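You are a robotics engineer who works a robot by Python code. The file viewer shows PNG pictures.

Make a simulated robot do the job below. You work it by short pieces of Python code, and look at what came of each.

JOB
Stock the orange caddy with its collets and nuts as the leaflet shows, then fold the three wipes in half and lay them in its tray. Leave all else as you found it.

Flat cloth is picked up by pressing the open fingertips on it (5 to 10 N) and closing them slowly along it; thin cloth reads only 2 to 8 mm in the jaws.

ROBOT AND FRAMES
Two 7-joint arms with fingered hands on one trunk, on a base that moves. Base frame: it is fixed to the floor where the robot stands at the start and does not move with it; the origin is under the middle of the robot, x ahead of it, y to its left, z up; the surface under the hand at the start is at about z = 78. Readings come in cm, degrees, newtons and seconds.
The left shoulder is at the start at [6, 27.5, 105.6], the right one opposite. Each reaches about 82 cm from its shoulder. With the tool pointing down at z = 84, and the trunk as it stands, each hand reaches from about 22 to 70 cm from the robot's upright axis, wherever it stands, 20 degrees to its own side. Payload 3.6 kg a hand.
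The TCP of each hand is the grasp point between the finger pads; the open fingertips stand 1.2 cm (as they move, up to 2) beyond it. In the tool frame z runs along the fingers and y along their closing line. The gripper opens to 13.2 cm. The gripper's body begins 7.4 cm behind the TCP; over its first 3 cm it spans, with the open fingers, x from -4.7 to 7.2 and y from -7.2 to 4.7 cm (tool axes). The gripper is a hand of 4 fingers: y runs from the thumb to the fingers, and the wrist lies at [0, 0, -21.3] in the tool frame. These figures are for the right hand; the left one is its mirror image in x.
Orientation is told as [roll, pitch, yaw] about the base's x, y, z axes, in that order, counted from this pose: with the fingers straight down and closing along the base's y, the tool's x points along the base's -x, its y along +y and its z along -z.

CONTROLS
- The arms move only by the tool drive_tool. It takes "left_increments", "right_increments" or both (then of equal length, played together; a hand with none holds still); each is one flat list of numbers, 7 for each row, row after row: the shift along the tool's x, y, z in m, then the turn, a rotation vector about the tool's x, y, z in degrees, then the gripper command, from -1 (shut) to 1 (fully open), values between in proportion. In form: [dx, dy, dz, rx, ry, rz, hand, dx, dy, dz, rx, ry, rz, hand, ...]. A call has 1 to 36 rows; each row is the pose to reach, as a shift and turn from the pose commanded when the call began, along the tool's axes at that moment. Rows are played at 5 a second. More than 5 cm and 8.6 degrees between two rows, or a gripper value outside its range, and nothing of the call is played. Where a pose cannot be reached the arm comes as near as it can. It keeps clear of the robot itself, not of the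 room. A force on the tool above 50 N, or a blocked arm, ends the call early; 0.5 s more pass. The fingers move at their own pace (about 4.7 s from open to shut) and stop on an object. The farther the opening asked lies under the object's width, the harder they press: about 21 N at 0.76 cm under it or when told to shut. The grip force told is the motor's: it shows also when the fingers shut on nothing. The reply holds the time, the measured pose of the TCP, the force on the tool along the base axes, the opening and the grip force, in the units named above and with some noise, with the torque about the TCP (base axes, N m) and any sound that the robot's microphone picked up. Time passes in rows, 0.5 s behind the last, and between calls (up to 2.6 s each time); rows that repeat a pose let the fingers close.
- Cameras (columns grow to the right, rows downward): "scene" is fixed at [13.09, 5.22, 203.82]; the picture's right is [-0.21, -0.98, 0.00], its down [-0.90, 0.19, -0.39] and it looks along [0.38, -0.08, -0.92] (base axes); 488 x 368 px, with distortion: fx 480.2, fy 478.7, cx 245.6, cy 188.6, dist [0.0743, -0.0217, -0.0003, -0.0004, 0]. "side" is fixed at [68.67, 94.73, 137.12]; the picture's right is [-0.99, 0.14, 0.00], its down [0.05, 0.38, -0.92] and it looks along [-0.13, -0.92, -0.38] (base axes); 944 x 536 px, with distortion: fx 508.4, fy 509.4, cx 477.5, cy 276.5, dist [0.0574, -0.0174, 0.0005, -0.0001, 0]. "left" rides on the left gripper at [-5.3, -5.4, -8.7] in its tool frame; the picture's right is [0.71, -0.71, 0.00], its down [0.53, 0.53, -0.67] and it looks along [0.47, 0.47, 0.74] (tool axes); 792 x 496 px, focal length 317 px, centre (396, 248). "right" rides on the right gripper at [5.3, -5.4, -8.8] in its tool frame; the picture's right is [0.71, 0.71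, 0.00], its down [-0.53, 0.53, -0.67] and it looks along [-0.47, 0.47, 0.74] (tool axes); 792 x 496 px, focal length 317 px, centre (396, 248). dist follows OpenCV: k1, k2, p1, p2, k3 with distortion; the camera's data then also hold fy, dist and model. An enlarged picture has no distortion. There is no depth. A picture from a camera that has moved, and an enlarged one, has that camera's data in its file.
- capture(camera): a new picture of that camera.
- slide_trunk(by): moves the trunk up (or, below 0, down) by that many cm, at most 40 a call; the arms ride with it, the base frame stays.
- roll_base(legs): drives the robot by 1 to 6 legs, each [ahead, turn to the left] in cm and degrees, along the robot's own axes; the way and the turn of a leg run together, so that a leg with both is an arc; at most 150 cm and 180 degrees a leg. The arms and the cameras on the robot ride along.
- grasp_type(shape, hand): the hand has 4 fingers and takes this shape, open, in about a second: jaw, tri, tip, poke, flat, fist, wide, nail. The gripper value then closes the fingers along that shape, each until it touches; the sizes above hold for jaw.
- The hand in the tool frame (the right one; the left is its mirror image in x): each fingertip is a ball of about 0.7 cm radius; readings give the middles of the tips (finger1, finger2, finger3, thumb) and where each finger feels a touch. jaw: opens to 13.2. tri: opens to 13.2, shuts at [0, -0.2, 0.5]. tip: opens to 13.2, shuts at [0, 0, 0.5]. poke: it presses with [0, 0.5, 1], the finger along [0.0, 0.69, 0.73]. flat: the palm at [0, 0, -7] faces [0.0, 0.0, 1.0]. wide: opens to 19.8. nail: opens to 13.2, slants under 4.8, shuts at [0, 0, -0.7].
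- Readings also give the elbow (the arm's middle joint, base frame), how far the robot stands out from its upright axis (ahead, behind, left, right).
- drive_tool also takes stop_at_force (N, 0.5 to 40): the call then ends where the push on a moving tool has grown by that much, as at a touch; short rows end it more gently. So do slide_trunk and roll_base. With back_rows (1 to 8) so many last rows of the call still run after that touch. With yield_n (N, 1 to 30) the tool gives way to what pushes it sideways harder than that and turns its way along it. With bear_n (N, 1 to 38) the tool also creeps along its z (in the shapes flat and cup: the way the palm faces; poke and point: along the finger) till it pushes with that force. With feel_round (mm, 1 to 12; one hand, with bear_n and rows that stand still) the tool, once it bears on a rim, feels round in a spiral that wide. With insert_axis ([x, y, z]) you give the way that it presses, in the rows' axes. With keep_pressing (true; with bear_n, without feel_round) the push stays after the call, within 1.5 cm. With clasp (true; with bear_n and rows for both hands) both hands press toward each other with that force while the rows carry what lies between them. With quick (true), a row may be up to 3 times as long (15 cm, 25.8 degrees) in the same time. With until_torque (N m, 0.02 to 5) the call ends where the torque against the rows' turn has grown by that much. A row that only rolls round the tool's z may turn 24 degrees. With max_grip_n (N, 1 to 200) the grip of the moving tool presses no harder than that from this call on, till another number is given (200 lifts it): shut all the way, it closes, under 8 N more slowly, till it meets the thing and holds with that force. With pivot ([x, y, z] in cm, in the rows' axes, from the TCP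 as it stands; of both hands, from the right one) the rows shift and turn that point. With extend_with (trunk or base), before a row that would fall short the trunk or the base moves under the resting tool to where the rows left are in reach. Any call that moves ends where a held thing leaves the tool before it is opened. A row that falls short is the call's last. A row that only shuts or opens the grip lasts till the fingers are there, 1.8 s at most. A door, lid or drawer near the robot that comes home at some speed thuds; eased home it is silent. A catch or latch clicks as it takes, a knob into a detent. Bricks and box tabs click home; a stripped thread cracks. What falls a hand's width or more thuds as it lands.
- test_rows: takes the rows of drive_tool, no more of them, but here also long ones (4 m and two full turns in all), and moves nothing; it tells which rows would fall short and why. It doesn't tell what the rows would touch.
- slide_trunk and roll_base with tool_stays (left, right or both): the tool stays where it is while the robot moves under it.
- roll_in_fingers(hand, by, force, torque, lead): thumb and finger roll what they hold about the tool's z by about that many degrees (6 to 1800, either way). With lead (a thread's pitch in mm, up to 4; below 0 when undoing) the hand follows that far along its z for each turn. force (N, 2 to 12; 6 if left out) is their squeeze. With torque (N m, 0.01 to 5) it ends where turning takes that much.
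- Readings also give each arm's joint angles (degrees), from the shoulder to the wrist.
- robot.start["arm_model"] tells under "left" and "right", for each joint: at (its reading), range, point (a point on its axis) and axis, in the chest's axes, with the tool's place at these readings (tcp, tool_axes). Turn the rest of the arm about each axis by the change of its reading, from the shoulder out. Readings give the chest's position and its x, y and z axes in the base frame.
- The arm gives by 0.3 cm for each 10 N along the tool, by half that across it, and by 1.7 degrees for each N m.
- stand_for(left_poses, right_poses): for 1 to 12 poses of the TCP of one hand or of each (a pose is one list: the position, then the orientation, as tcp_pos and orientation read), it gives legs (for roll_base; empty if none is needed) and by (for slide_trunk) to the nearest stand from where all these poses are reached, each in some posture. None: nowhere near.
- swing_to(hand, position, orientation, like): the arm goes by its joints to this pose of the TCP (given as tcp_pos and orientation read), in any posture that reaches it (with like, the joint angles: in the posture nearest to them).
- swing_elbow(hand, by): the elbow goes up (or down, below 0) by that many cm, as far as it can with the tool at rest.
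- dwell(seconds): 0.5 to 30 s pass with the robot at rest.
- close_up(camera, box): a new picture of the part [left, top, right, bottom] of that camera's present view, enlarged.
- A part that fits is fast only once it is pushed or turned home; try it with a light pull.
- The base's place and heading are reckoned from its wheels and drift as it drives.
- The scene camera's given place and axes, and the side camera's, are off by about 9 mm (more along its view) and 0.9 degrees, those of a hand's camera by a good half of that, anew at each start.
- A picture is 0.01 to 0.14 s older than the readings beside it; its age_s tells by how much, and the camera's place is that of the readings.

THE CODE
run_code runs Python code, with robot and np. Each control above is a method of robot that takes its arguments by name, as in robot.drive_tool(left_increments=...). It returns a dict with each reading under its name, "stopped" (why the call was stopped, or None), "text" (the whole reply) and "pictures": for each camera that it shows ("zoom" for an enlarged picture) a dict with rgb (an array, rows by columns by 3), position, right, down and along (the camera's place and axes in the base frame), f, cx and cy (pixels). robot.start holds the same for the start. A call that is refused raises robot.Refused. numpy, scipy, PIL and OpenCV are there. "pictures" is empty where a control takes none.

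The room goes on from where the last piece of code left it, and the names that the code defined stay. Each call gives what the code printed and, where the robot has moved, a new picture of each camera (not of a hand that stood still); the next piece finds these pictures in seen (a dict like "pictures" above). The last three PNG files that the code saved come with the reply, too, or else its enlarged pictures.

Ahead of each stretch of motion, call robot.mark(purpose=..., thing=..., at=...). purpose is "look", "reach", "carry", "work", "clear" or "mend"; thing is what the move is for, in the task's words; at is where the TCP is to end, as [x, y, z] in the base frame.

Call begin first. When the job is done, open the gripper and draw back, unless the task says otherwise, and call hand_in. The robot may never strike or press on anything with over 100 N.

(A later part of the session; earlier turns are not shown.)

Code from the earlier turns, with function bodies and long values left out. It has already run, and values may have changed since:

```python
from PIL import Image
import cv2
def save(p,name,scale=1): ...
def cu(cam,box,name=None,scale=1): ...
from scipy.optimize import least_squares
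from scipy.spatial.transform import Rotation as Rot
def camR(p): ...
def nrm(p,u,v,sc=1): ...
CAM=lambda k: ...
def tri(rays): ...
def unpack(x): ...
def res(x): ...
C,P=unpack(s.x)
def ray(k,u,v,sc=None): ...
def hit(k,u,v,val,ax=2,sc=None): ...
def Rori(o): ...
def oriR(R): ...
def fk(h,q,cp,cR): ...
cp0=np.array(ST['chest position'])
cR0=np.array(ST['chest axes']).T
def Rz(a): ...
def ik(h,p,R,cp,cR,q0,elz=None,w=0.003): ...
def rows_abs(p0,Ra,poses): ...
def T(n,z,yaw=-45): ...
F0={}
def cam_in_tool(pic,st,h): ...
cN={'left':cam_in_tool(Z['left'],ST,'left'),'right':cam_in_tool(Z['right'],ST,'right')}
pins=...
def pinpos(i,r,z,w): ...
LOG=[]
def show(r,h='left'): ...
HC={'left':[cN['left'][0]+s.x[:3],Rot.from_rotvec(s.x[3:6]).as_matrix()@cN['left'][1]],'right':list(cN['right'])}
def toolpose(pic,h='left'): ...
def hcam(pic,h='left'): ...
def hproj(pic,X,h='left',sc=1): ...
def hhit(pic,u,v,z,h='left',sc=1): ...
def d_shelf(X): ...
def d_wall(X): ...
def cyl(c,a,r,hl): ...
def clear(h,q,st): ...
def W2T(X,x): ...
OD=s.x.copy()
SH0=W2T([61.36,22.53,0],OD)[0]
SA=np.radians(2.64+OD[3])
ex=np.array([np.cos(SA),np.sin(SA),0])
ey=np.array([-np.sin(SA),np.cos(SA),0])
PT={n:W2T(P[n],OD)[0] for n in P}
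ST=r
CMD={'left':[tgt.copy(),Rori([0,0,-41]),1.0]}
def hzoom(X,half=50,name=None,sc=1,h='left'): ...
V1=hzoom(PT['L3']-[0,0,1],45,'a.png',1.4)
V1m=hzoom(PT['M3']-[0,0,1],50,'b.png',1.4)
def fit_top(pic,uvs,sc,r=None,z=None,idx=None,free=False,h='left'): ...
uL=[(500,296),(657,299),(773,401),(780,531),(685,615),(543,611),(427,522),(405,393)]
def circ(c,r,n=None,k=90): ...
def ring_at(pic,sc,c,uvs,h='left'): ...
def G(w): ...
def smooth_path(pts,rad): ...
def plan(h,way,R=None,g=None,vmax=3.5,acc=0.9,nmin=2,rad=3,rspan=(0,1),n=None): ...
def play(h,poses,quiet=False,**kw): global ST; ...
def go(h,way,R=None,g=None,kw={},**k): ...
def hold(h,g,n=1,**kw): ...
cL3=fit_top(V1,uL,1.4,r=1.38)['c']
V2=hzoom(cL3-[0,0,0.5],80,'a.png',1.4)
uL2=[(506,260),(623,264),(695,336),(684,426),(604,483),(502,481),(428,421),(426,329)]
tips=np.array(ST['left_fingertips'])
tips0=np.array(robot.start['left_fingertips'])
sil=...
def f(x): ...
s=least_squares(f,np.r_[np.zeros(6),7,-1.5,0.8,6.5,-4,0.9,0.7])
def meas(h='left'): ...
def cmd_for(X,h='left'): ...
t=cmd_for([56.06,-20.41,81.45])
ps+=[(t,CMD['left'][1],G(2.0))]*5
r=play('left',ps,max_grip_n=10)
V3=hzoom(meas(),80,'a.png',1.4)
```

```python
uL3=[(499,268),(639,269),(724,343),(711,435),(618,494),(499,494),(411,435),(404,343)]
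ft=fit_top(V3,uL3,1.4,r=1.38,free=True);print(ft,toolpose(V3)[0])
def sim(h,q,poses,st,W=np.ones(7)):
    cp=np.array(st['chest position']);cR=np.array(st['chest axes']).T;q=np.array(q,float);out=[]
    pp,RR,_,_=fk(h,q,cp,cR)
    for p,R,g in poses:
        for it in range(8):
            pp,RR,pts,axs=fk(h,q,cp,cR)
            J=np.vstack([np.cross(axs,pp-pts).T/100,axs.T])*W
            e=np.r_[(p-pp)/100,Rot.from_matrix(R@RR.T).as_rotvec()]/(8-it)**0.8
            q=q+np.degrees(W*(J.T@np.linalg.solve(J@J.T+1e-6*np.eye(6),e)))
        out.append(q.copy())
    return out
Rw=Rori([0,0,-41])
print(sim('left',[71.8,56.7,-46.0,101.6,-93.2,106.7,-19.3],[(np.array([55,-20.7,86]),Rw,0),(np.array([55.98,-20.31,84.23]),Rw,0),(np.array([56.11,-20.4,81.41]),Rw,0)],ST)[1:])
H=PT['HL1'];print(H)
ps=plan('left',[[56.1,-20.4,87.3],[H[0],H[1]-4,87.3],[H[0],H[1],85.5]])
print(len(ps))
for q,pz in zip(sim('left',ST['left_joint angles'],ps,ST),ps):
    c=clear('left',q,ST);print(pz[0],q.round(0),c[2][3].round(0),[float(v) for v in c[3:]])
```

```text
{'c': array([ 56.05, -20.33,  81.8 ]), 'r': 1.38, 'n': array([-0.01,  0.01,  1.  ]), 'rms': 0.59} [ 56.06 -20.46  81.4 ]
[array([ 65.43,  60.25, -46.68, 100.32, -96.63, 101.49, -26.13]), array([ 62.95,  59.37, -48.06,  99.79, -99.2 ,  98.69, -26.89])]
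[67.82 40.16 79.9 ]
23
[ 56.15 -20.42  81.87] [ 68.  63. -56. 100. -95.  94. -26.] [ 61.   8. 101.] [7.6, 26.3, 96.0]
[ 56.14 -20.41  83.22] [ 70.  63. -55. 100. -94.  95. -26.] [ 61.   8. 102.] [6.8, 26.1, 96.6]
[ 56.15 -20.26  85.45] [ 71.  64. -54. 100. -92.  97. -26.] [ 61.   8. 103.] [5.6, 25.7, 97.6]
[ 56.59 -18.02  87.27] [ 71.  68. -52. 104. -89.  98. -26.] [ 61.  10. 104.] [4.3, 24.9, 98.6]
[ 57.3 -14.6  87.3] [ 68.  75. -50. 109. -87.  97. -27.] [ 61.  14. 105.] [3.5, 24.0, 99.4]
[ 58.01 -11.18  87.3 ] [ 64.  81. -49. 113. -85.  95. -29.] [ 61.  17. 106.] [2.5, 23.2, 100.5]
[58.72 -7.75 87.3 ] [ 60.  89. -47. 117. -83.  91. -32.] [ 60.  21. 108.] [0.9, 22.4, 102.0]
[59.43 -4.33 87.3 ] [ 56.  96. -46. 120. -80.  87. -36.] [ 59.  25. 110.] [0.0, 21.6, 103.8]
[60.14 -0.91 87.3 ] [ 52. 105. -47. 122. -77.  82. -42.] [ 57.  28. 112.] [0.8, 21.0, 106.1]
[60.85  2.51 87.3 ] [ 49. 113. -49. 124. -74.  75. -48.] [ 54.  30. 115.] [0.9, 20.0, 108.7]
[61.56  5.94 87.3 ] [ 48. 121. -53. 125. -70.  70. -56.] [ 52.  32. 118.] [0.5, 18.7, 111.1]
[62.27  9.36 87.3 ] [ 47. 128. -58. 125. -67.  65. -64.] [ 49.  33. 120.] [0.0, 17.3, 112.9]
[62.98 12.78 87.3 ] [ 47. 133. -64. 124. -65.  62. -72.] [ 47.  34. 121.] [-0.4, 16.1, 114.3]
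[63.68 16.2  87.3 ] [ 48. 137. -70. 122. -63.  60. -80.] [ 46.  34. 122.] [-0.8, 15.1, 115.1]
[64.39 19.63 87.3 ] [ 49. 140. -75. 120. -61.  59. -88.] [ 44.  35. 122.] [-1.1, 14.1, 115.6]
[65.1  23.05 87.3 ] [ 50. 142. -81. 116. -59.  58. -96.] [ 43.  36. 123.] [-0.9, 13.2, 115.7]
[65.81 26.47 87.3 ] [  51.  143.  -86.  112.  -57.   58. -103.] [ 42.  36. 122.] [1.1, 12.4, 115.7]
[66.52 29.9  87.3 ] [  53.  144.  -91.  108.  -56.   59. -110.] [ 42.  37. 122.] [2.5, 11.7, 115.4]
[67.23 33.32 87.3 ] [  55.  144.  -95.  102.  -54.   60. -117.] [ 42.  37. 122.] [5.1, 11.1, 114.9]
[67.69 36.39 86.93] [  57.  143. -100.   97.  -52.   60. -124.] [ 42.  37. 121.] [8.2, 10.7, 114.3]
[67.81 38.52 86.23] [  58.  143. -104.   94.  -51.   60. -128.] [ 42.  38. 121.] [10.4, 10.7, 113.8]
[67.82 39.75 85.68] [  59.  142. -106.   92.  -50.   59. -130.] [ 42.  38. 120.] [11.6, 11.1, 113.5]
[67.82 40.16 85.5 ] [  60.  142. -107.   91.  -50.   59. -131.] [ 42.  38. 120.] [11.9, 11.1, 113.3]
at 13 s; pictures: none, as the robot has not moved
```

```python
cp=np.array(ST['chest position']);cR=np.array(ST['chest axes']).T
def simsw(qa,qb,n=9,pr=True):
    out=[]
    for t in np.linspace(0,1,n):
        c=clear('left',np.array(qa)+(np.array(qb)-np.array(qa))*t,ST); out.append(c)
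        if pr: print('   ',c[0].round(1),oriR(c[1]).round(0),c[2][3].round(0),[float(v) for v in c[3:]])
    return out
qa,_,_=ik('left',np.array([56.1,-20.4,87.3]),Rw,cp,cR,np.array(ST['left_joint angles']),elz=103);print(qa)
for q0_,elz in [([-50,70,55,80,-90,89,-120],104),([-30,90,20,80,-90,89,-120],112),([0,120,-40,80,-70,70,-120],120),([120,140,-130,80,-90,89,-120],108)]:
    qb,e,pts=ik('left',np.array([H[0],H[1],86.5]),Rw,cp,cR,np.array(q0_,float),elz=elz);print(qb.round(0),round(e,2));simsw(qa,qb)
```

```text
[ 71.4   62.78 -50.18  99.67 -91.65 101.33 -25.83]
[ -63.   64.   70.   91.  -91.   98. -114.] 0.0
    [ 56.1 -20.4  87.3] [ -0.  -0. -41.] [ 61.   8. 103.] [4.8, 25.6, 97.2]
    [ 57.5 -17.4  83.2] [ -9.   5. -44.] [61. 12. 98.] [6.2, 21.2, 91.4]
    [ 59.7 -12.7  79.5] [-16.   8. -45.] [59. 17. 93.] [9.5, 15.9, 86.8]
    [62.4 -6.2 76.3] [-21.   8. -44.] [57. 23. 91.] [13.0, 11.3, 84.0]
    [64.9  2.1 74.1] [-23.   7. -41.] [54. 29. 90.] [15.3, 8.0, 83.1]
    [66.8 11.8 73.6] [-22.   4. -39.] [50. 35. 91.] [15.7, 6.4, 84.3]
    [67.8 22.1 75.3] [-17.   2. -37.] [47. 40. 94.] [13.5, 6.6, 87.4]
    [68.1 31.9 79.6] [-10.   0. -38.] [43. 44. 98.] [11.4, 8.1, 92.3]
    [67.8 40.2 86.5] [ -0.   0. -41.] [ 40.  46. 104.] [11.7, 9.9, 98.4]
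[ -63.   64.   70.   91.  -91.   98. -114.] 0.0
    [ 56.1 -20.4  87.3] [ -0.  -0. -41.] [ 61.   8. 103.] [4.8, 25.6, 97.2]
    [ 57.5 -17.3  83.2] [ -9.   5. -44.] [61. 12. 98.] [6.2, 21.2, 91.4]
    [ 59.8 -12.7  79.4] [-16.   8. -45.] [59. 17. 93.] [9.5, 15.9, 86.8]
    [62.4 -6.2 76.3] [-21.   8. -44.] [57. 23. 91.] [13.0, 11.3, 84.0]
    [64.9  2.1 74.1] [-23.   7. -41.] [54. 29. 90.] [15.3, 8.0, 83.1]
    [66.8 11.8 73.6] [-22.   4. -39.] [50. 35. 91.] [15.7, 6.4, 84.3]
    [67.8 22.1 75.3] [-17.   2. -37.] [47. 40. 94.] [13.5, 6.6, 87.4]
    [68.1 32.  79.6] [-10.   0. -38.] [43. 44. 98.] [11.4, 8.1, 92.4]
    [67.8 40.2 86.5] [ -0.   0. -41.] [ 40.  46. 104.] [11.7, 9.9, 98.5]
[  59.  143. -105.   91.  -50.   61. -131.] 0.0
    [ 56.1 -20.4  87.3] [ -0.  -0. -41.] [ 61.   8. 103.] [4.8, 25.6, 97.2]
    [ 60.7 -14.9  84.9] [  1.   4. -45.] [ 61.  13. 105.] [4.0, 20.4, 99.6]
    [64.6 -8.4 83.1] [  1.   8. -47.] [ 61.  18. 107.] [1.6, 15.4, 101.3]
    [67.8 -1.2 81.9] [ -1.  11. -48.] [ 60.  22. 109.] [0.0, 10.8, 103.0]
    [70.1  6.6 81.5] [ -3.  11. -48.] [ 58.  27. 111.] [0.2, 6.9, 104.9]
    [71.3 14.8 81.8] [ -4.  10. -47.] [ 55.  31. 114.] [-0.1, 4.6, 107.0]
    [71.5 23.2 82.7] [ -4.   8. -45.] [ 51.  34. 116.] [1.6, 4.5, 109.3]
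    [70.3 31.7 84.3] [ -3.   4. -43.] [ 47.  36. 118.] [5.5, 6.7, 111.5]
    [67.8 40.2 86.5] [ -0.   0. -41.] [ 42.  38. 120.] [11.8, 10.7, 113.6]
[  67.  144. -107.   91.  -57.   65. -128.] 0.03
    [ 56.1 -20.4  87.3] [ -0.  -0. -41.] [ 61.   8. 103.] [4.8, 25.6, 97.2]
    [ 61.1 -15.   85.5] [  2.   3. -44.] [ 61.  12. 105.] [3.6, 20.6, 99.9]
    [65.5 -8.6 84.3] [  3.   6. -46.] [ 61.  17. 107.] [1.1, 15.6, 101.9]
    [69.  -1.4 83.6] [  2.   8. -47.] [ 60.  22. 110.] [0.0, 10.8, 103.7]
    [71.5  6.5 83.4] [  1.   9. -47.] [ 58.  27. 112.] [-0.5, 6.9, 105.5]
    [72.7 14.8 83.8] [ -0.   9. -46.] [ 55.  31. 114.] [-0.9, 4.6, 107.4]
    [72.6 23.4 84.4] [ -1.   7. -45.] [ 51.  34. 116.] [1.0, 4.3, 109.1]
    [71.  31.9 85.4] [ -1.   4. -43.] [ 46.  37. 117.] [4.5, 5.9, 110.7]
    [67.8 40.2 86.5] [ -0.   0. -41.] [ 41.  39. 119.] [12.0, 10.5, 112.0]
at 13 s; pictures: none, as the robot has not moved
```

```python
def stand(th,bx,by):
    return {'chest position':np.array([bx,by,0])+Rz(-th)@cp0,'chest axes':(Rz(-th)@cR0).T}
def tiltR(deg,az,yaw=-41):
    # fingers lean toward azimuth az by deg
    a=np.radians(az); return Rot.from_rotvec(np.radians(deg)*np.array([np.sin(a),-np.cos(a),0])).as_matrix()@Rori([0,0,yaw])
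print(tiltR(10,0)[:,2])
def simway(q,st,p0,Ra,way,R=None,pr=False,**k):
    keep=CMD['left']; CMD['left']=[np.array(p0,float),Ra,0]; ps=plan('left',way,R,**k); CMD['left']=keep
    qs=sim('left',q,ps,st); cs=[clear('left',q_,st) for q_ in qs]
    if pr:
        for q_,c in zip(qs,cs): print('     ',c[0].round(1),q_.round(0),c[2][3].round(0),[float(v) for v in c[3:]])
    return qs[-1],ps[-1][0],ps[-1][1],min(c[3] for c in cs),min(c[4] for c in cs),round(max(np.linalg.norm(c[0]-p[0]) for c,p in zip(cs,ps)),1),np.max(qs,0)[1].round(0),np.min(qs,0)[3].round(0),cs[-1][2][3].round(0)
for th,bx,by in [(43,3.2,1.6),(36,2.8,1.2)]:
    st=stand(th,bx,by); print('theta',th)
    p,R,_,_=fk('left',ST['left_joint angles'],st['chest position'],st['chest axes'].T); q=np.array(ST['left_joint angles'])
    def step(name,way,Rn=None):
        global q,p,R
        o=simway(q,st,p,R,way,Rn); q,p,R=o[:3]; print('  ',name,q.round(0),[float(v) for v in o[3:8]],o[8])
    def at(n,z): return [PT[n][0],PT[n][1],z]
    step('L3>HL1',[[p[0],p[1],86.7],at('HL1',86.7),at('HL1',82)],Rw)
    for a,b,tl,az in [('L2','HL2',7,-20),('L1','HL3',7,0),('M1','HM1',6,0),('M3','HM2',3,-50),('M2','HM3',17,-42),('S1','HS1',0,0),('NB','PB',8,-35)]:
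        step('>'+a,[[p[0],p[1],85],at(a,85),at(a,81)],tiltR(tl,az))
        step(a+'>'+b,[[p[0],p[1],86.3],at(b,86.3),at(b,82)])
```

```text
[ 0.17  0.   -0.98]
theta 43
   L3>HL1 [  44.  125.  -85.   89.  -52.   56. -124.] [0.3, 10.4, 0.0, 129.0, 89.0] [ 43.  41. 118.]
   >L2 [ 70.  67. -61.  60. -95.  82. -80.] [2.0, 2.2, 0.0, 127.0, 60.0] [ 58.  20. 103.]
   L2>HL2 [  47.  127.  -83.  100.  -59.   48. -111.] [0.9, 2.3, 0.0, 129.0, 60.0] [ 42.  41. 118.]
   >L1 [ 55.  95. -63.  78. -83.  72. -90.] [2.4, 2.6, 0.0, 128.0, 78.0] [ 53.  34. 108.]
   L1>HL3 [ 47. 123. -75. 105. -71.  53. -95.] [1.4, 2.5, 0.0, 125.0, 78.0] [ 44.  41. 117.]
   >M1 [ 60.  86. -62.  75. -87.  78. -84.] [1.9, 2.7, 0.0, 124.0, 75.0] [ 55.  30. 106.]
   M1>HM1 [  52.  136.  -94.  108.  -60.   44. -116.] [1.0, 2.6, 0.0, 139.0, 76.0] [ 37.  43. 120.]
   >M3 [  83.   35.  -63.   52. -100.   89.  -56.] [2.6, 17.3, 0.0, 139.0, 52.0] [ 54.   3. 102.]
   M3>HM2 [  48.  132.  -85.  109.  -59.   49. -110.] [1.1, 15.6, 0.0, 135.0, 52.0] [ 39.  42. 120.]
   >M2 [  87.   27.  -62.   16. -103.   71.  -82.] [1.5, 9.5, 0.0, 134.0, 16.0] [ 51.  -1. 103.]
   M2>HM3 [  52.  135.  -88.  119.  -62.   33. -104.] [1.8, 9.5, 0.0, 138.0, 17.0] [ 38.  42. 120.]
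   >S1 [ 67.  75. -62.  67. -88.  86. -82.] [1.4, 2.2, 0.0, 136.0, 67.0] [ 57.  25. 104.]
   S1>HS1 [  53.  141.  -96.  114.  -61.   49. -116.] [0.6, 2.0, 0.0, 144.0, 67.0] [ 35.  43. 121.]
   >NB [ 81.  45. -64.  47. -99.  83. -70.] [1.8, 9.3, 0.0, 143.0, 47.0] [ 56.   8. 102.]
   NB>PB [ 48. 120. -70. 109. -72.  53. -87.] [0.6, 8.8, 0.0, 121.0, 47.0] [ 45.  40. 116.]
theta 36
   L3>HL1 [  39.  115.  -66.   85.  -61.   64. -117.] [1.3, 10.1, 0.0, 118.0, 85.0] [ 41.  44. 115.]
   >L2 [  77.   51.  -60.   43. -100.   84.  -88.] [3.3, 2.1, 0.0, 116.0, 43.0] [ 55.  17. 102.]
   L2>HL2 [  41.  116.  -65.   96.  -66.   56. -106.] [2.1, 2.1, 0.0, 118.0, 43.0] [ 41.  44. 115.]
   >L1 [ 61.  80. -56.  68. -92.  80. -93.] [3.4, 2.6, 0.0, 117.0, 68.0] [ 52.  34. 104.]
   L1>HL3 [ 45. 111. -60. 100. -77.  62. -91.] [2.2, 2.4, 0.0, 112.0, 68.0] [ 43.  43. 113.]
   >M1 [ 66.  72. -58.  64. -95.  84. -88.] [3.2, 2.7, 0.0, 111.0, 64.0] [ 54.  29. 103.]
   M1>HM1 [  43.  127.  -78.  105.  -63.   48. -111.] [2.1, 2.5, 0.0, 130.0, 65.0] [ 36.  45. 119.]
   >M3 [  91.   16.  -63.   23. -102.   87.  -71.] [3.2, 17.3, 0.0, 129.0, 23.0] [ 47.  -1. 103.]
   M3>HM2 [  40.  122.  -68.  105.  -63.   55. -104.] [1.7, 15.4, 0.0, 125.0, 23.0] [ 39.  44. 118.]
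   >M2 [ 92.  13. 163.  -2.  31.  71. -89.] [2.7, 10.4, 60.1, 124.0, -4.0] [ 49.   1. 100.]
   M2>HM3 [  -6.   77.  204.  -91.   81.   86. -101.] [3.0, 10.4, 7.7, 82.0, -91.0] [36. 49. 96.]
   >S1 [  73.   46.  148.  -31.   57.   97. -102.] [3.4, 2.3, 0.0, 82.0, -91.0] [54. 21. 97.]
   S1>HS1 [ -22.   77.  218.  -87.   80.  100. -112.] [2.1, 2.3, 0.0, 89.0, -87.0] [32. 51. 98.]
   >NB [ 94.  15. 136.   6.  61.  78. -97.] [3.4, 9.3, 27.3, 87.0, -90.0] [ 50.   2. 103.]
   NB>PB [ 117.   26.  133.  103.   80.   60. -192.] [-0.3, 9.4, 3.9, 26.0, -7.0] [ 49.   5. 117.]
at 13 s; pictures: none, as the robot has not moved
```

```python
robot.mark(purpose='carry',thing='large collet',at=[67.8,40.2,82.2])
p=CMD['left'][0]
r=go('left',[[p[0],p[1],84.5],[p[0]-1.0,p[1]+0.6,86.9]],rad=2)
def roll(legs,**kw):
    global ST
    old=ST; r=robot.roll_base(legs=legs,**kw); ST=r; LOG.append(r['text'])
    for h in CMD:
        dR=Rori(r[h+'_orientation'])@Rori(old[h+'_orientation']).T
        da=np.degrees(Rot.from_matrix(dR).as_rotvec()[2]); Rr=Rz(da)
        CMD[h]=[np.array(r[h+'_tcp_pos'])+Rr@(CMD[h][0]-np.array(old[h+'_tcp_pos'])),Rr@CMD[h][1],CMD[h][2]]
    print('base',r['robot x, y, heading'],r['chest position']); show(r); return r
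if r['left_grip_width']>2.7:
    r=roll([[0,19]])
```

```text
t 14.8 stopped None {'tcp_pos': [55.16, -19.8, 86.95], 'orientation': [0.1, -0.1, -41.0], 'wrist_force': [0.1, -0.1, -1.6], 'torque': [0.02, 0.01, 0.0], 'grip_width': 3.06, 'grasp_force': 9.9, 'joint angles': [72.7, 64.7, -53.0, 102.9, -89.9, 99.1, -23.5], 'elbow': [60.8, 8.29, 103.89]}
  | ["left joints allow a turn about the tool's z of: [140.0, -190.0]"]
  cmd [ 55.16 -19.82  86.9 ] clear shelf/wall/elbow-low [4.7, 26.5, 98.2]
base [3.04, 0.84, -35.8] [4.59, -0.2, 103.26]
t 16.9 stopped None {'tcp_pos': [58.67, -3.6, 86.92], 'orientation': [0.2, 0.0, -22.3], 'wrist_force': [0.1, 0.1, -1.5], 'torque': [-0.02, 0.01, 0.01], 'grip_width': 3.1, 'grasp_force': 10.2, 'joint angles': [72.7, 64.6, -53.1, 102.8, -90.0, 99.2, -23.5], 'elbow': [54.98, 24.8, 103.9]}
at 17 s; pictures: scene, right, left, side
```

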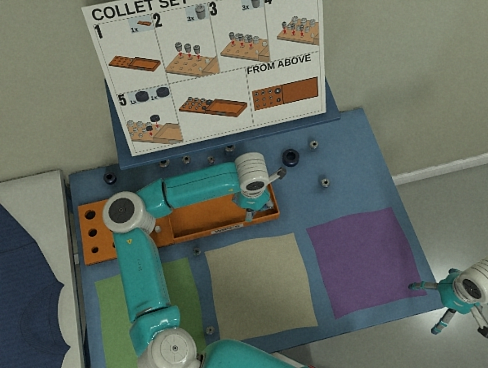

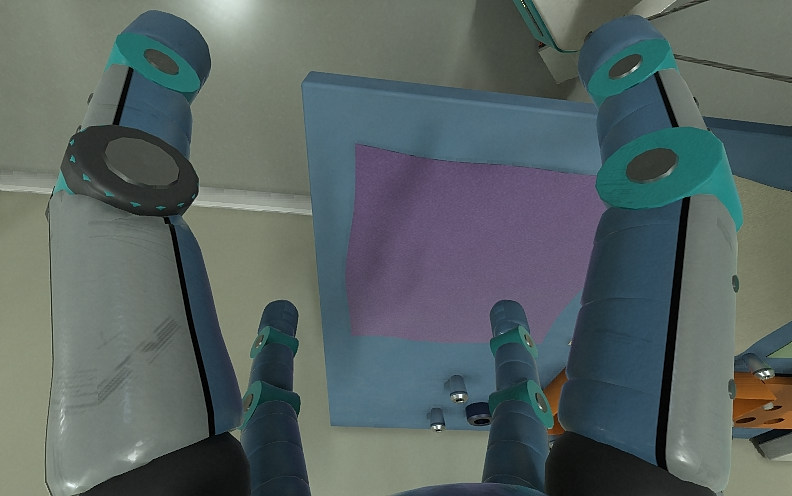

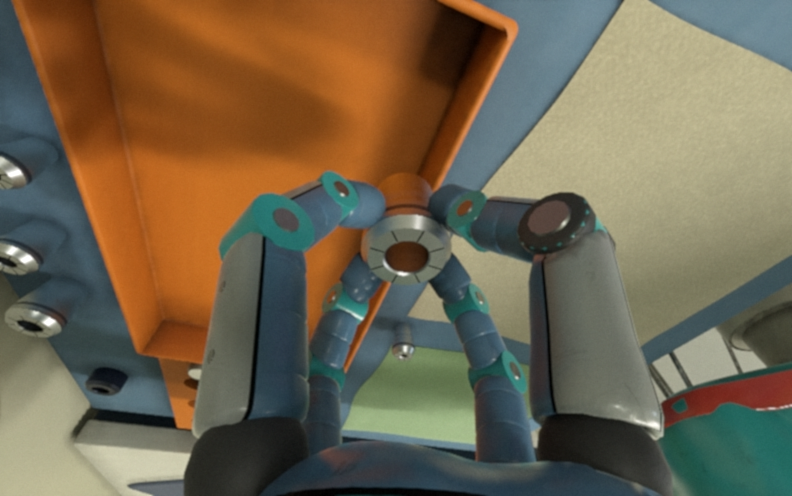

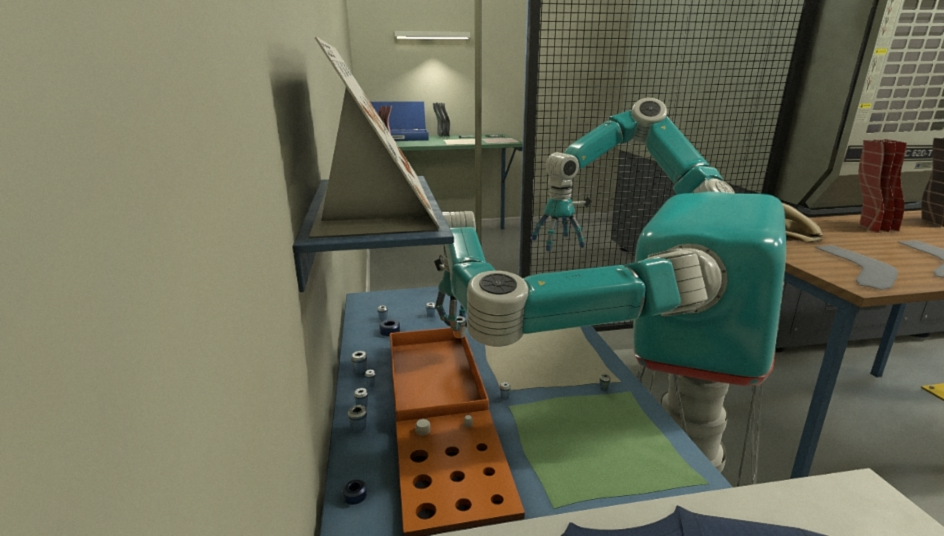

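```python
def setOD(x):
    global OD,SH0,SA,ex,ey,PT
    OD=np.array(x,float); SH0=W2T([61.36,22.53,0],OD)[0];SH0[2]=0;SA=np.radians(2.64+OD[3]); ex=np.array([np.cos(SA),np.sin(SA),0]); ey=np.array([-np.sin(SA),np.cos(SA),0])
    PT={n:W2T(P[n],OD)[0] for n in P}
def resect(pic,uvs,sc=1,h='left'):
    f=lambda x: np.r_[np.concatenate([hproj(pic,W2T(P[n],x),h,sc)[0]-uv for n,uv in uvs.items()])/1.5,(x[2]+0.1)/0.3]
    s=least_squares(f,OD,loss='soft_l1');print('OD',s.x,f(s.x).round(1)); setOD(s.x)
resect(seen['left'],dict(tFR=(512,29),S2=(403,352),L1=(32,324),M1=(11,260),NS=(101,382),tBL=(143,352)))
H=PT['HL1'];print(H)
p=CMD['left'][0]
way=[[59.5,12,86.7],[H[0]-1.5,H[1]-6,86.4],[H[0],H[1],85.9]]
Rw=Rori([0,0,-41.5])
o=simway(ST['left_joint angles'],ST,p,CMD['left'][1],way,Rw,pr=True,rad=10)
```

```text
OD [ 0.75  0.18 -0.28  0.86] [-0.1  0.2  0.7  2.8  0.8 -0.6 -0.7 -0.4  1.4  3.2 -1.7 -1.2 -0.6]
[67.84 40.02 79.56]
      [58.7 -3.2 86.9] [ 72.  65. -53. 103. -90.  99. -24.] [ 55.  25. 104.] [2.1, 22.3, 98.1]
      [58.8 -1.9 86.9] [ 71.  67. -52. 105. -89.  98. -25.] [ 55.  26. 104.] [2.1, 22.2, 98.3]
      [58.9  0.3 86.8] [ 69.  71. -51. 107. -88.  97. -27.] [ 54.  29. 104.] [2.1, 22.0, 98.8]
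      [59.1  3.3 86.8] [ 66.  77. -50. 110. -87.  96. -31.] [ 53.  31. 105.] [2.2, 21.5, 99.6]
      [59.4  6.7 86.8] [ 62.  83. -48. 113. -85.  93. -36.] [ 52.  35. 106.] [2.2, 20.8, 100.7]
      [59.8 10.1 86.7] [ 59.  90. -47. 114. -83.  90. -42.] [ 50.  37. 108.] [2.2, 19.8, 102.0]
      [60.4 13.5 86.7] [ 55.  96. -47. 115. -81.  87. -49.] [ 48.  40. 109.] [2.0, 18.8, 103.5]
      [61.2 16.9 86.6] [ 51. 102. -47. 114. -78.  83. -57.] [ 46.  41. 111.] [1.9, 17.6, 105.0]
      [62.1 20.2 86.6] [ 48. 107. -48. 112. -76.  79. -66.] [ 44.  43. 113.] [1.6, 16.3, 106.5]
      [63.1 23.5 86.5] [ 46. 111. -50. 109. -73.  76. -74.] [ 43.  43. 114.] [1.6, 15.0, 107.7]
      [64.1 26.8 86.5] [ 45. 114. -53. 105. -70.  73. -83.] [ 42.  44. 115.] [2.5, 13.8, 108.6]
      [65.1 30.  86.4] [ 43. 117. -56. 101. -68.  71. -92.] [ 41.  44. 116.] [3.4, 12.6, 109.2]
      [66.1 33.3 86.3] [  42.  118.  -58.   96.  -65.   70. -101.] [ 41.  44. 116.] [5.8, 11.8, 109.5]
      [66.9 36.2 86.2] [  42.  118.  -61.   92.  -63.   70. -108.] [ 40.  44. 116.] [8.3, 10.9, 109.5]
      [67.4 38.3 86. ] [  41.  118.  -63.   88.  -61.   70. -114.] [ 40.  44. 116.] [10.3, 10.4, 109.4]
      [67.7 39.6 85.9] [  41.  118.  -64.   85.  -60.   69. -117.] [ 41.  44. 116.] [11.5, 10.1, 109.2]
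      [67.8 40.  85.9] [  41.  118.  -64.   85.  -60.   70. -118.] [ 41.  44. 116.] [11.9, 10.0, 109.2]
at 17 s; pictures: none, as the robot has not moved
```

```python
robot.mark(purpose='carry',thing='large collet',at=[67.8,40.0,82.0])
way=[[58.8,14,86.5],[H[0]-2,H[1]-6,86.0],[H[0],H[1],85.3]]
r=go('left',way,Rw,rad=10)
V4=cu('left',[230,40,590,300],'a.png',1.4)
```

```text
t 20.9 stopped None {'tcp_pos': [67.82, 40.08, 85.51], 'orientation': [0.3, 0.3, -41.3], 'wrist_force': [0.0, -0.1, -1.4], 'torque': [0.02, 0.0, 0.0], 'grip_width': 3.13, 'grasp_force': 10.3, 'joint angles': [37.1, 117.9, -61.0, 84.7, -59.7, 68.8, -117.6], 'elbow': [40.61, 43.91, 116.09]}
  | ["left joints allow a turn about the tool's z of: [50.0, -290.0]"]
  cmd [67.84 40.02 85.3 ] clear shelf/wall/elbow-low [11.9, 10.1, 109.3]
at 21 s; pictures: scene, left, side, a.png
```

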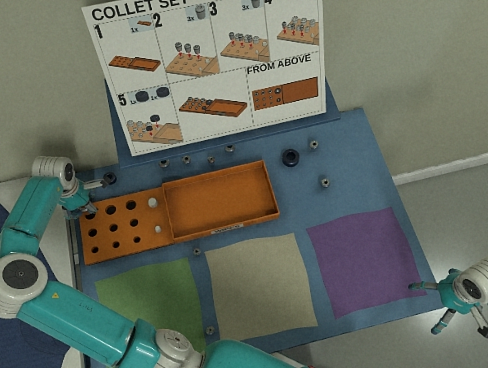

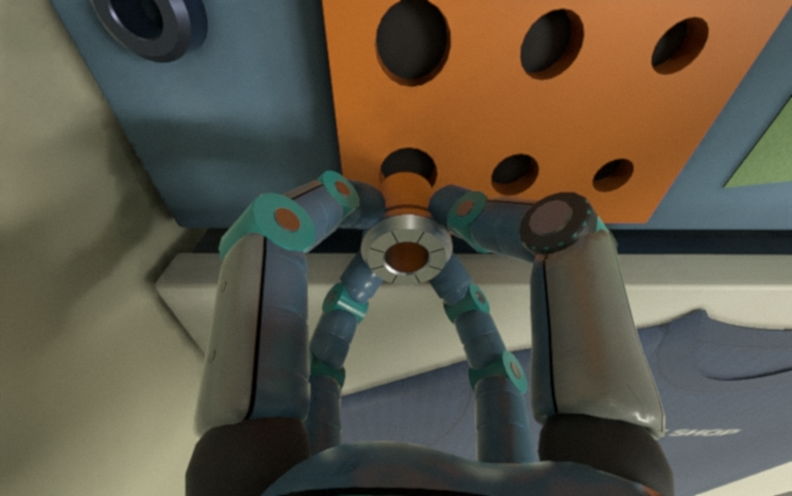

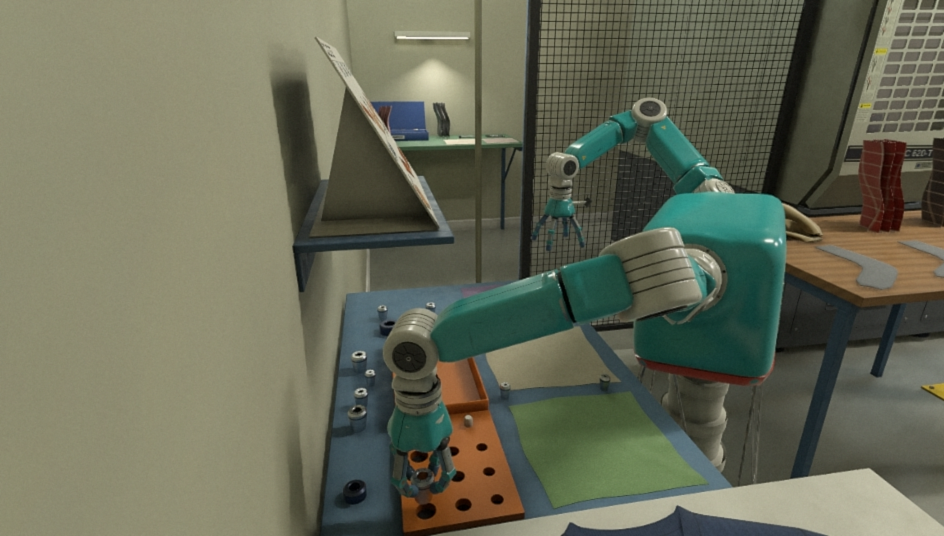

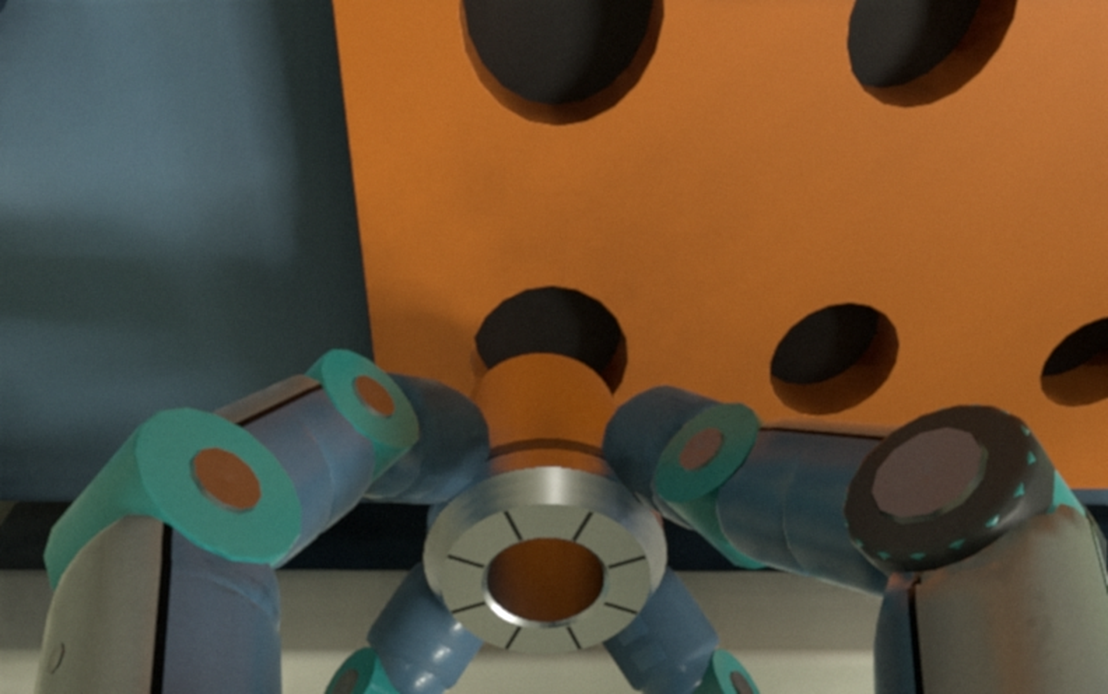

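```python
from scipy.ndimage import map_coordinates, gaussian_filter, gaussian_filter1d
HR={'L':1.475,'M':1.185,'S':0.965}
def samp(im,uv): return map_coordinates(im,[uv[...,1],uv[...,0]],order=1,mode='nearest')
def fit_plate(pic,names=None,x0=None,draw=None,fitr=False,tilt=True,h='left'):
    rgb=pic['rgb'].astype(float); im=gaussian_filter(rgb[...,0],0.7); Hh,Ww=im.shape
    names=names or [n for n in P if n[0]=='H']
    c0=P['HM2']; x=np.zeros(9) if x0 is None else np.array(x0,float)
    def tr(X,x): return (W2T(X,OD)-W2T(c0,OD))@Rot.from_rotvec(np.radians(x[3:6])).as_matrix().T+W2T(c0,OD)+x[:3]
    t=np.linspace(0,2*np.pi,48,endpoint=False); U=np.c_[np.cos(t),np.sin(t),0*t]
    for win in (0.6,0.3,0.15):
        E=[]
        for n in names:
            rr=HR[n[1]]+np.linspace(-win,win,61)
            for u in U:
                uv=hproj(pic,tr(P[n]+rr[:,None]*u,x),h)
                if uv.min()<2 or uv[:,0].max()>Ww-3 or uv[:,1].max()>Hh-3: continue
                pr=samp(im,uv); g=gaussian_filter1d(pr,1.5,order=1); k=np.argmax(g)
                if k<4 or k>56: continue
                pix=np.linalg.norm(uv[-1]-uv[0])/60; dk=max(1,int(2.5/pix))
                d=(uv[-1]-uv[0])/np.linalg.norm(uv[-1]-uv[0]); po=uv[k]+2.5*d; pi_=uv[k]-2.5*d
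                co=np.array([samp(rgb[...,j],po[None])[0] for j in range(3)]); ci=np.array([samp(rgb[...,j],pi_[None])[0] for j in range(3)])
                if co[0]>1.35*co[1] and co[0]>2.3*co[2] and co[0]>ci[0]*1.25: E.append((n,uv[k]))
        o,R=hcam(pic,h); D=np.array([R@np.r_[nrm(pic,*e[1]),1] for e in E]); PC=np.array([P[e[0]] for e in E]); RR=np.array([HR[e[0][1]] for e in E]); ti=np.array(['LMS'.index(e[0][1]) for e in E])
        def f(x):
            Cc=tr(PC,x); nn=Rot.from_rotvec(np.radians(x[3:6])).as_matrix()[:,2]
            X=o+D*(((Cc-o)@nn)/(D@nn))[:,None]
            return np.r_[(np.linalg.norm(X-Cc,axis=1)-RR-x[6+ti])/0.03,x[3:5]/(0.3 if tilt else 0.001),x[5]/0.5,x[6:9]/(0.2 if fitr else 0.005),x[2]/0.4]
        s=least_squares(f,x,loss='cauchy'); x=s.x
    res=np.abs(s.fun[:len(E)])*0.03
    print('plate fit',x.round(2),'edges',len(E),'inliers',int((res<0.06).sum()),'med',np.median(res).round(3))
    out={n:tr(P[n],x)[0] for n in P if n[0] in 'HP'}
    if draw:
        im2=cv2.resize(pic['rgb'],None,fx=1.4,fy=1.4)
        for n in names:
            for u,v in hproj(pic,circ(out[n],HR[n[1]],k=40),h,1.4): cv2.circle(im2,(int(round(u)),int(round(v))),1,(0,255,0),-1)
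        Image.fromarray(im2).save(draw)
    return out,x
RT={'L':1.38,'M':1.038,'S':0.80}; RIN={'L':0.88,'M':0.55,'S':0.36}
def auto_top(pic,c,k,n=(0,0,1),draw=None,h='left',srch=0.7,rt=None,z=None):
    g=cv2.cvtColor(pic['rgb'],cv2.COLOR_RGB2GRAY).astype(np.float32); rt=rt or RT[k]; ri=RIN[k]
    ppc=pic['f']/np.linalg.norm(np.array(c)-hcam(pic,h)[0]); ks=int(ppc*0.16)|1
    g=gaussian_filter(g,1.0); cl=cv2.morphologyEx(g,cv2.MORPH_CLOSE,cv2.getStructuringElement(cv2.MORPH_ELLIPSE,(ks,ks))); ridge=(cl-g)/(cl+10)
    Rn=Rot.from_rotvec(np.cross([0,0,1],n)).as_matrix()
    def pts(c,ph,rs,off=0):
        a=ph+np.arange(8)*np.pi/4; d=np.c_[np.cos(a),np.sin(a),0*a]@Rn.T; e=np.c_[-np.sin(a),np.cos(a),0*a]@Rn.T
        X=c+d[:,None,:]*np.array(rs)[None,:,None]+e[:,None,:]*off
        return hproj(pic,X.reshape(-1,3),h).reshape(8,-1,2)
    rs=np.linspace(ri,rt*0.93,7); rb=gaussian_filter(ridge,ppc*0.035); best=(-1,)
    c=np.array(c,float); u0=hproj(pic,c,h)[0]; sh=np.arange(-srch,srch+1e-6,0.04)*ppc; S=np.stack(np.meshgrid(sh,sh),-1).reshape(-1,2)
    for ph in np.radians(np.arange(0,45,3)):
        uv=pts(c,ph,rs); v=samp(rb,uv[None]+S[:,None,None,:]); sc_=np.sqrt(np.maximum(v.mean(2),0)).mean(1); j=sc_.argmax()
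        if sc_[j]>best[0]: best=(sc_[j],ph,S[j])
    ph=best[1]; c=hhit(pic,*(u0+best[2]),c[2],h)
    from scipy.optimize import minimize
    s=minimize(lambda x:-np.sqrt(np.maximum(samp(rb,pts(c+[x[0],x[1],0],x[2],rs)).mean(1),0)).mean(),[0,0,ph],method='Nelder-Mead',options=dict(initial_simplex=[[0,0,ph],[.03,0,ph],[0,.03,ph],[0,0,ph+.03]],xatol=1e-3))
    c=c+[s.x[0],s.x[1],0]; ph=s.x[2]
    offs=np.linspace(-0.09,0.09,19); ends=[];idx=[]
    A=np.array([samp(ridge,pts(c,ph,np.linspace(rt*0.75,rt*0.9,5),o_)).mean(1) for o_ in offs])
    r2=np.linspace(rt*0.72,rt*1.18,70)
    for i in range(8):
        w=np.maximum(A[:,i]-A[:,i].max()*0.5,0)
        if A[:,i].max()<0.15: continue
        o_=(w*offs).sum()/w.sum(); uv=pts(c,ph,r2,o_)[i]; pr=samp(ridge,uv); lv=np.median(pr[:22])
        j=np.where((pr<lv*0.5)&(np.arange(70)>20))[0]
        if len(j)==0: continue
        j=j[0]; fr=(pr[j-1]-lv*0.5)/(pr[j-1]-pr[j]); ends.append(uv[j-1]+(uv[j]-uv[j-1])*fr); idx.append(i)
    ends=np.array(ends);idx=np.array(idx)
    def model(x):
        a=x[3]+idx*np.pi/4; Rt=Rot.from_rotvec([x[4],x[5],0]).as_matrix()
        cc=np.array([x[0],x[1],x[2] if z is None else z]); rr=rt if z is None else x[2]
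        return cc,Rt,cc+(rr*np.c_[np.cos(a),np.sin(a),0*a])@Rt.T,rr
    rv=np.cross([0,0,1],n)
    s=least_squares(lambda x:np.r_[(hproj(pic,model(x)[2],h)-ends).ravel(),(x[4:6]-rv[:2])/0.2],[*c[:2],c[2] if z is None else rt,ph,rv[0],rv[1]],loss='cauchy')
    cc,Rt,X,rr=model(s.x)
    if draw:
        im2=pic['rgb'].copy()
        for u,v in ends: cv2.circle(im2,(int(round(u)),int(round(v))),3,(0,255,0),1)
        Image.fromarray(im2).save(draw)
    print('top',cc,'n',Rt[:,2].round(3),'r',round(rr,3),'ends',len(idx),'err',np.abs(s.fun[:-2]).mean().round(2))
    return cc,Rt[:,2]
pic=seen['left']
HO,x=fit_plate(pic,draw='a.png',fitr=True); print(HO['HL1'],toolpose(pic)[0])
V5=hzoom(meas(),55)
ct,nt=auto_top(V5,meas()+[0,0,0.4],'L',draw='b.png'); print('bottom',ct-4*nt,toolpose(V5)[0])
auto_top(V3,[56.05,-20.33,81.8],'L');auto_top(V2,[56.05,-20.33,81.8],'L');auto_top(V1m,[64.3,-25.3,81.2],'M')
```

```text
plate fit [-0.27  0.27  0.12  0.   -0.18 -0.03 -0.03 -0.02 -0.02] edges 259 inliers 257 med 0.008
[67.58 40.29 79.7 ] [67.81 40.02 85.5 ]
top [67.8  40.19 85.93] n [-0.    0.01  1.  ] r 1.38 ends 8 err 0.2
bottom [67.81 40.17 81.93] [67.81 40.02 85.5 ]
top [ 56.06 -20.33  81.81] n [-0.01 -0.    1.  ] r 1.38 ends 8 err 0.12
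top [ 56.06 -20.41  81.74] n [-0.01 -0.    1.  ] r 1.38 ends 8 err 0.07
top [ 64.36 -25.24  81.14] n [-0.01 -0.    1.  ] r 1.038 ends 8 err 0.1
at 21 s; pictures: a.png, b.png
```

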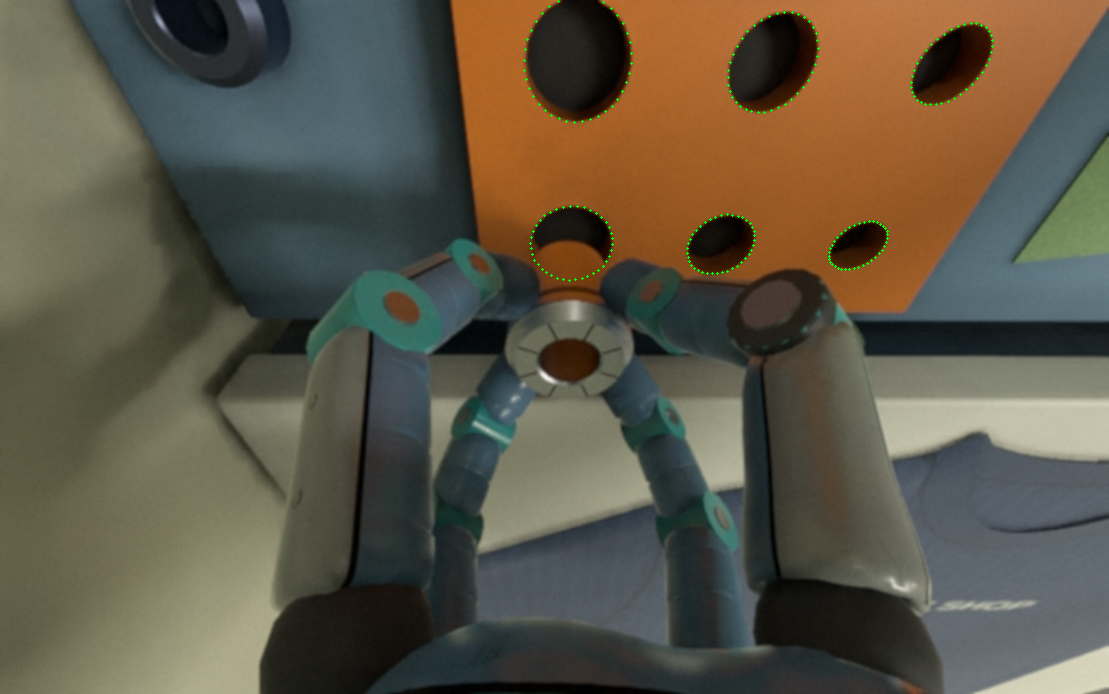

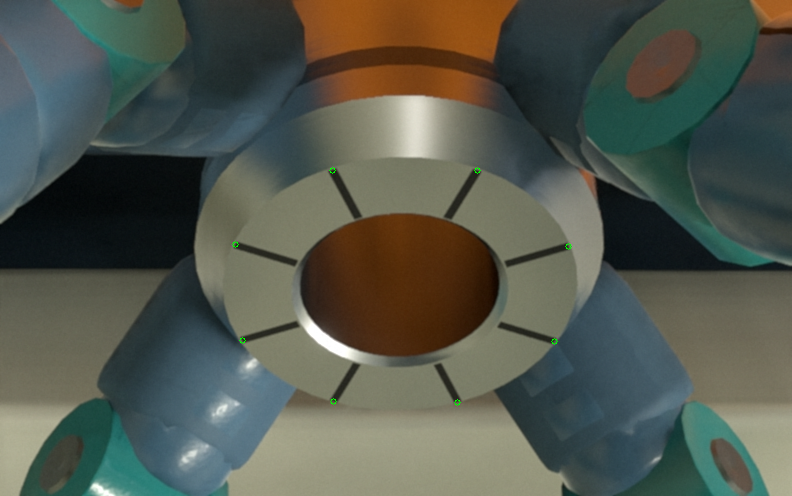

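```python
HR={'L':1.445,'M':1.165,'S':0.945}
def insert(hole,bot,depth=1.9,f=3,h='left'):
    d=np.array(hole)-np.array(bot); p=CMD[h][0]; gap=-d[2]
    a=p+[d[0],d[1],-max(gap-0.9,0)*0.6]; b=p+[d[0],d[1],-gap-depth]
    ps=plan(h,[a,b],vmax=0.5,acc=0.4,rad=0.4)
    z0=meas(h)[2]; r=play(h,ps,stop_at_force=f)
    print('  delta',d,'depth below rim',round(z0-meas(h)[2]-gap,2)); return r
r=insert(HO['HL1'],ct-4*nt)
V6=hzoom(meas(),90,'a.png')
```

```text
t 23.4 stopped stopped in row 10 (left hand): the force on the tool changed by as much as was asked; the commanded pose now lies on the row's line, as far along as the tool got {'tcp_pos': [67.58, 40.11, 82.05], 'orientation': [0.3, 0.3, -41.3], 'wrist_force': [-0.1, -0.2, -0.2], 'torque': [0.0, 0.01, 0.01], 'grip_width': 3.17, 'grasp_force': 10.2, 'joint angles': [35.0, 115.9, -63.2, 85.8, -60.2, 63.5, -117.1], 'elbow': [41.33, 43.91, 115.11]}
  | ["left joints allow a turn about the tool's z of: [50.0, -290.0]", "stopped in row 10 (left hand): the force on the tool changed by as much as was asked; the commanded pose now lies on the row's line, as far along as the tool got"]
  cmd [67.58 40.11 82.05] clear shelf/wall/elbow-low [13.5, 11.1, 108.3]
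  delta [-0.23  0.12 -2.23] depth below rim 1.23
at 23 s; pictures: scene, left, side, a.png
```

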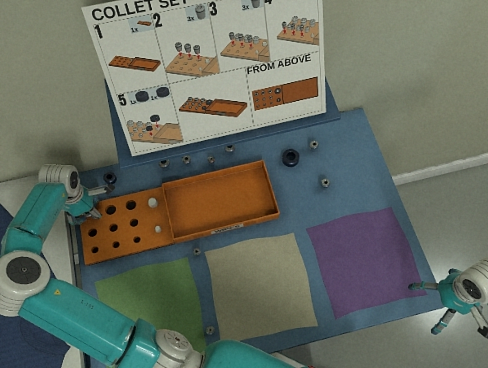

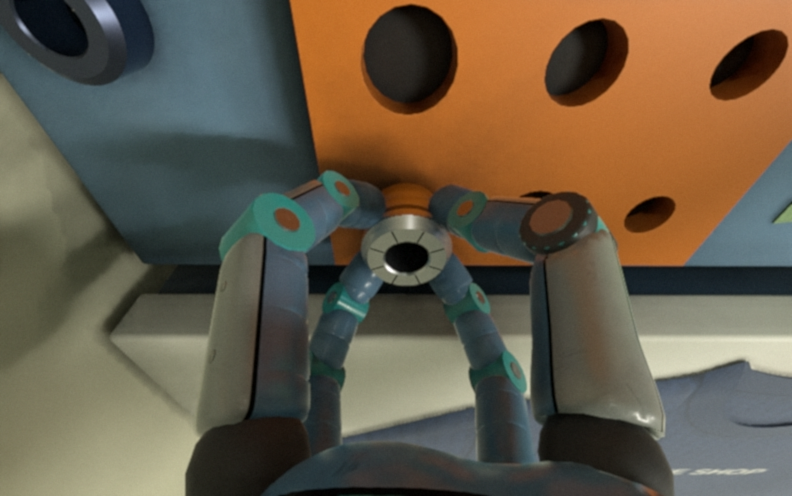

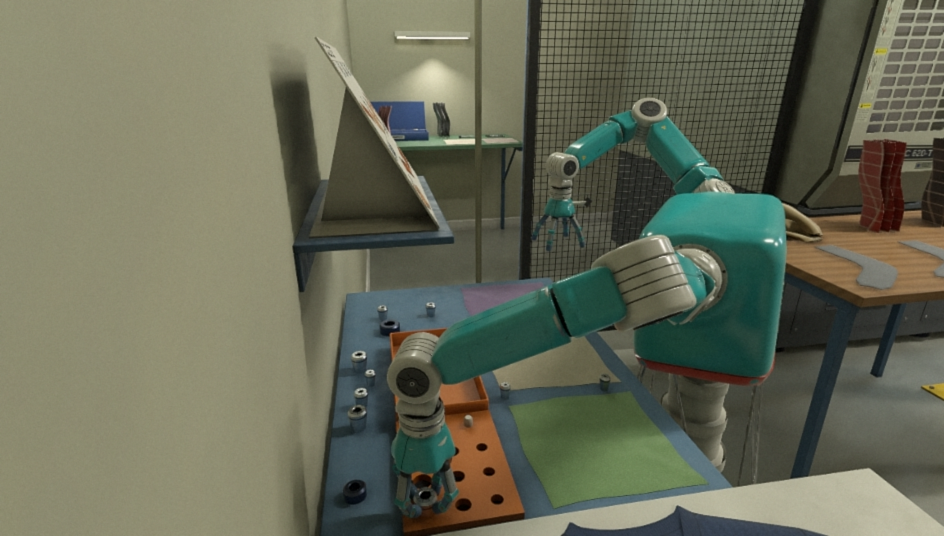

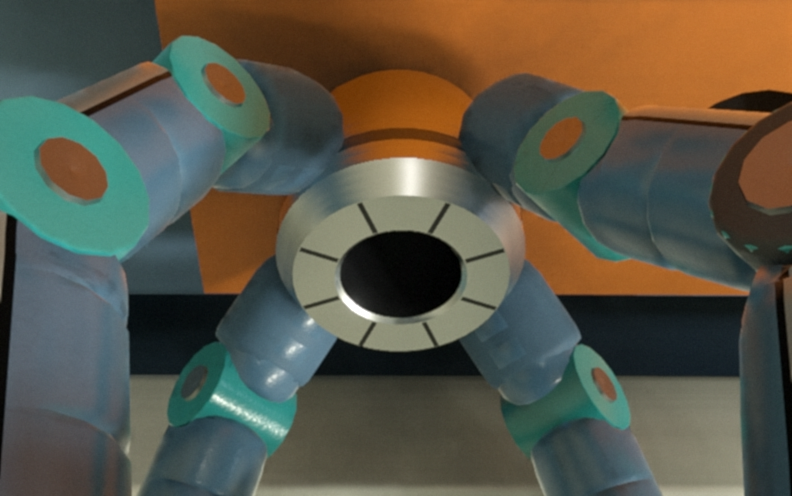

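```python
def seat_check(k,hole,draw=None):
    pic=robot.capture(camera='left')['pictures']['left']
    HO_,x=fit_plate(pic,x0=XP)
    V=hzoom(meas(),55); c,n=auto_top(V,meas()+[0,0,0.45],k,draw=draw)
    print('top over hole',c-HO_[hole]); return HO_
XP=x.copy();XP[6:]=0
HO2=seat_check('L','HL1')
for n,uv in [('HL1',(566,559)),('HL2',(547,413)),('HM1',(760,536))]:
    rim=P[n]; o,d=ray('d1',*uv); # far wall
    ts=np.linspace(60,110,5000);X=o+ts[:,None]*d; rr=np.linalg.norm(X[:,:2]-rim[:2],axis=1); j=np.where(rr<HR[n[1]])[0][-1]; print(n,'depth',rim[2]-X[j,2])
cu('side',[385,470,465,530],'a.png')
```

```text
plate fit [-0.29  0.28  0.1   0.11 -0.16 -0.11  0.01  0.01  0.  ] edges 186 inliers 182 med 0.008
top [67.55 40.24 82.49] n [0. 0. 1.] r 1.38 ends 8 err 0.09
top over hole [-0.02 -0.05  2.8 ]
HL1 depth 1.148821480399448
HL2 depth 1.0955720693187772
HM1 depth 1.1035936563366846
at 23 s; pictures: a.png
```

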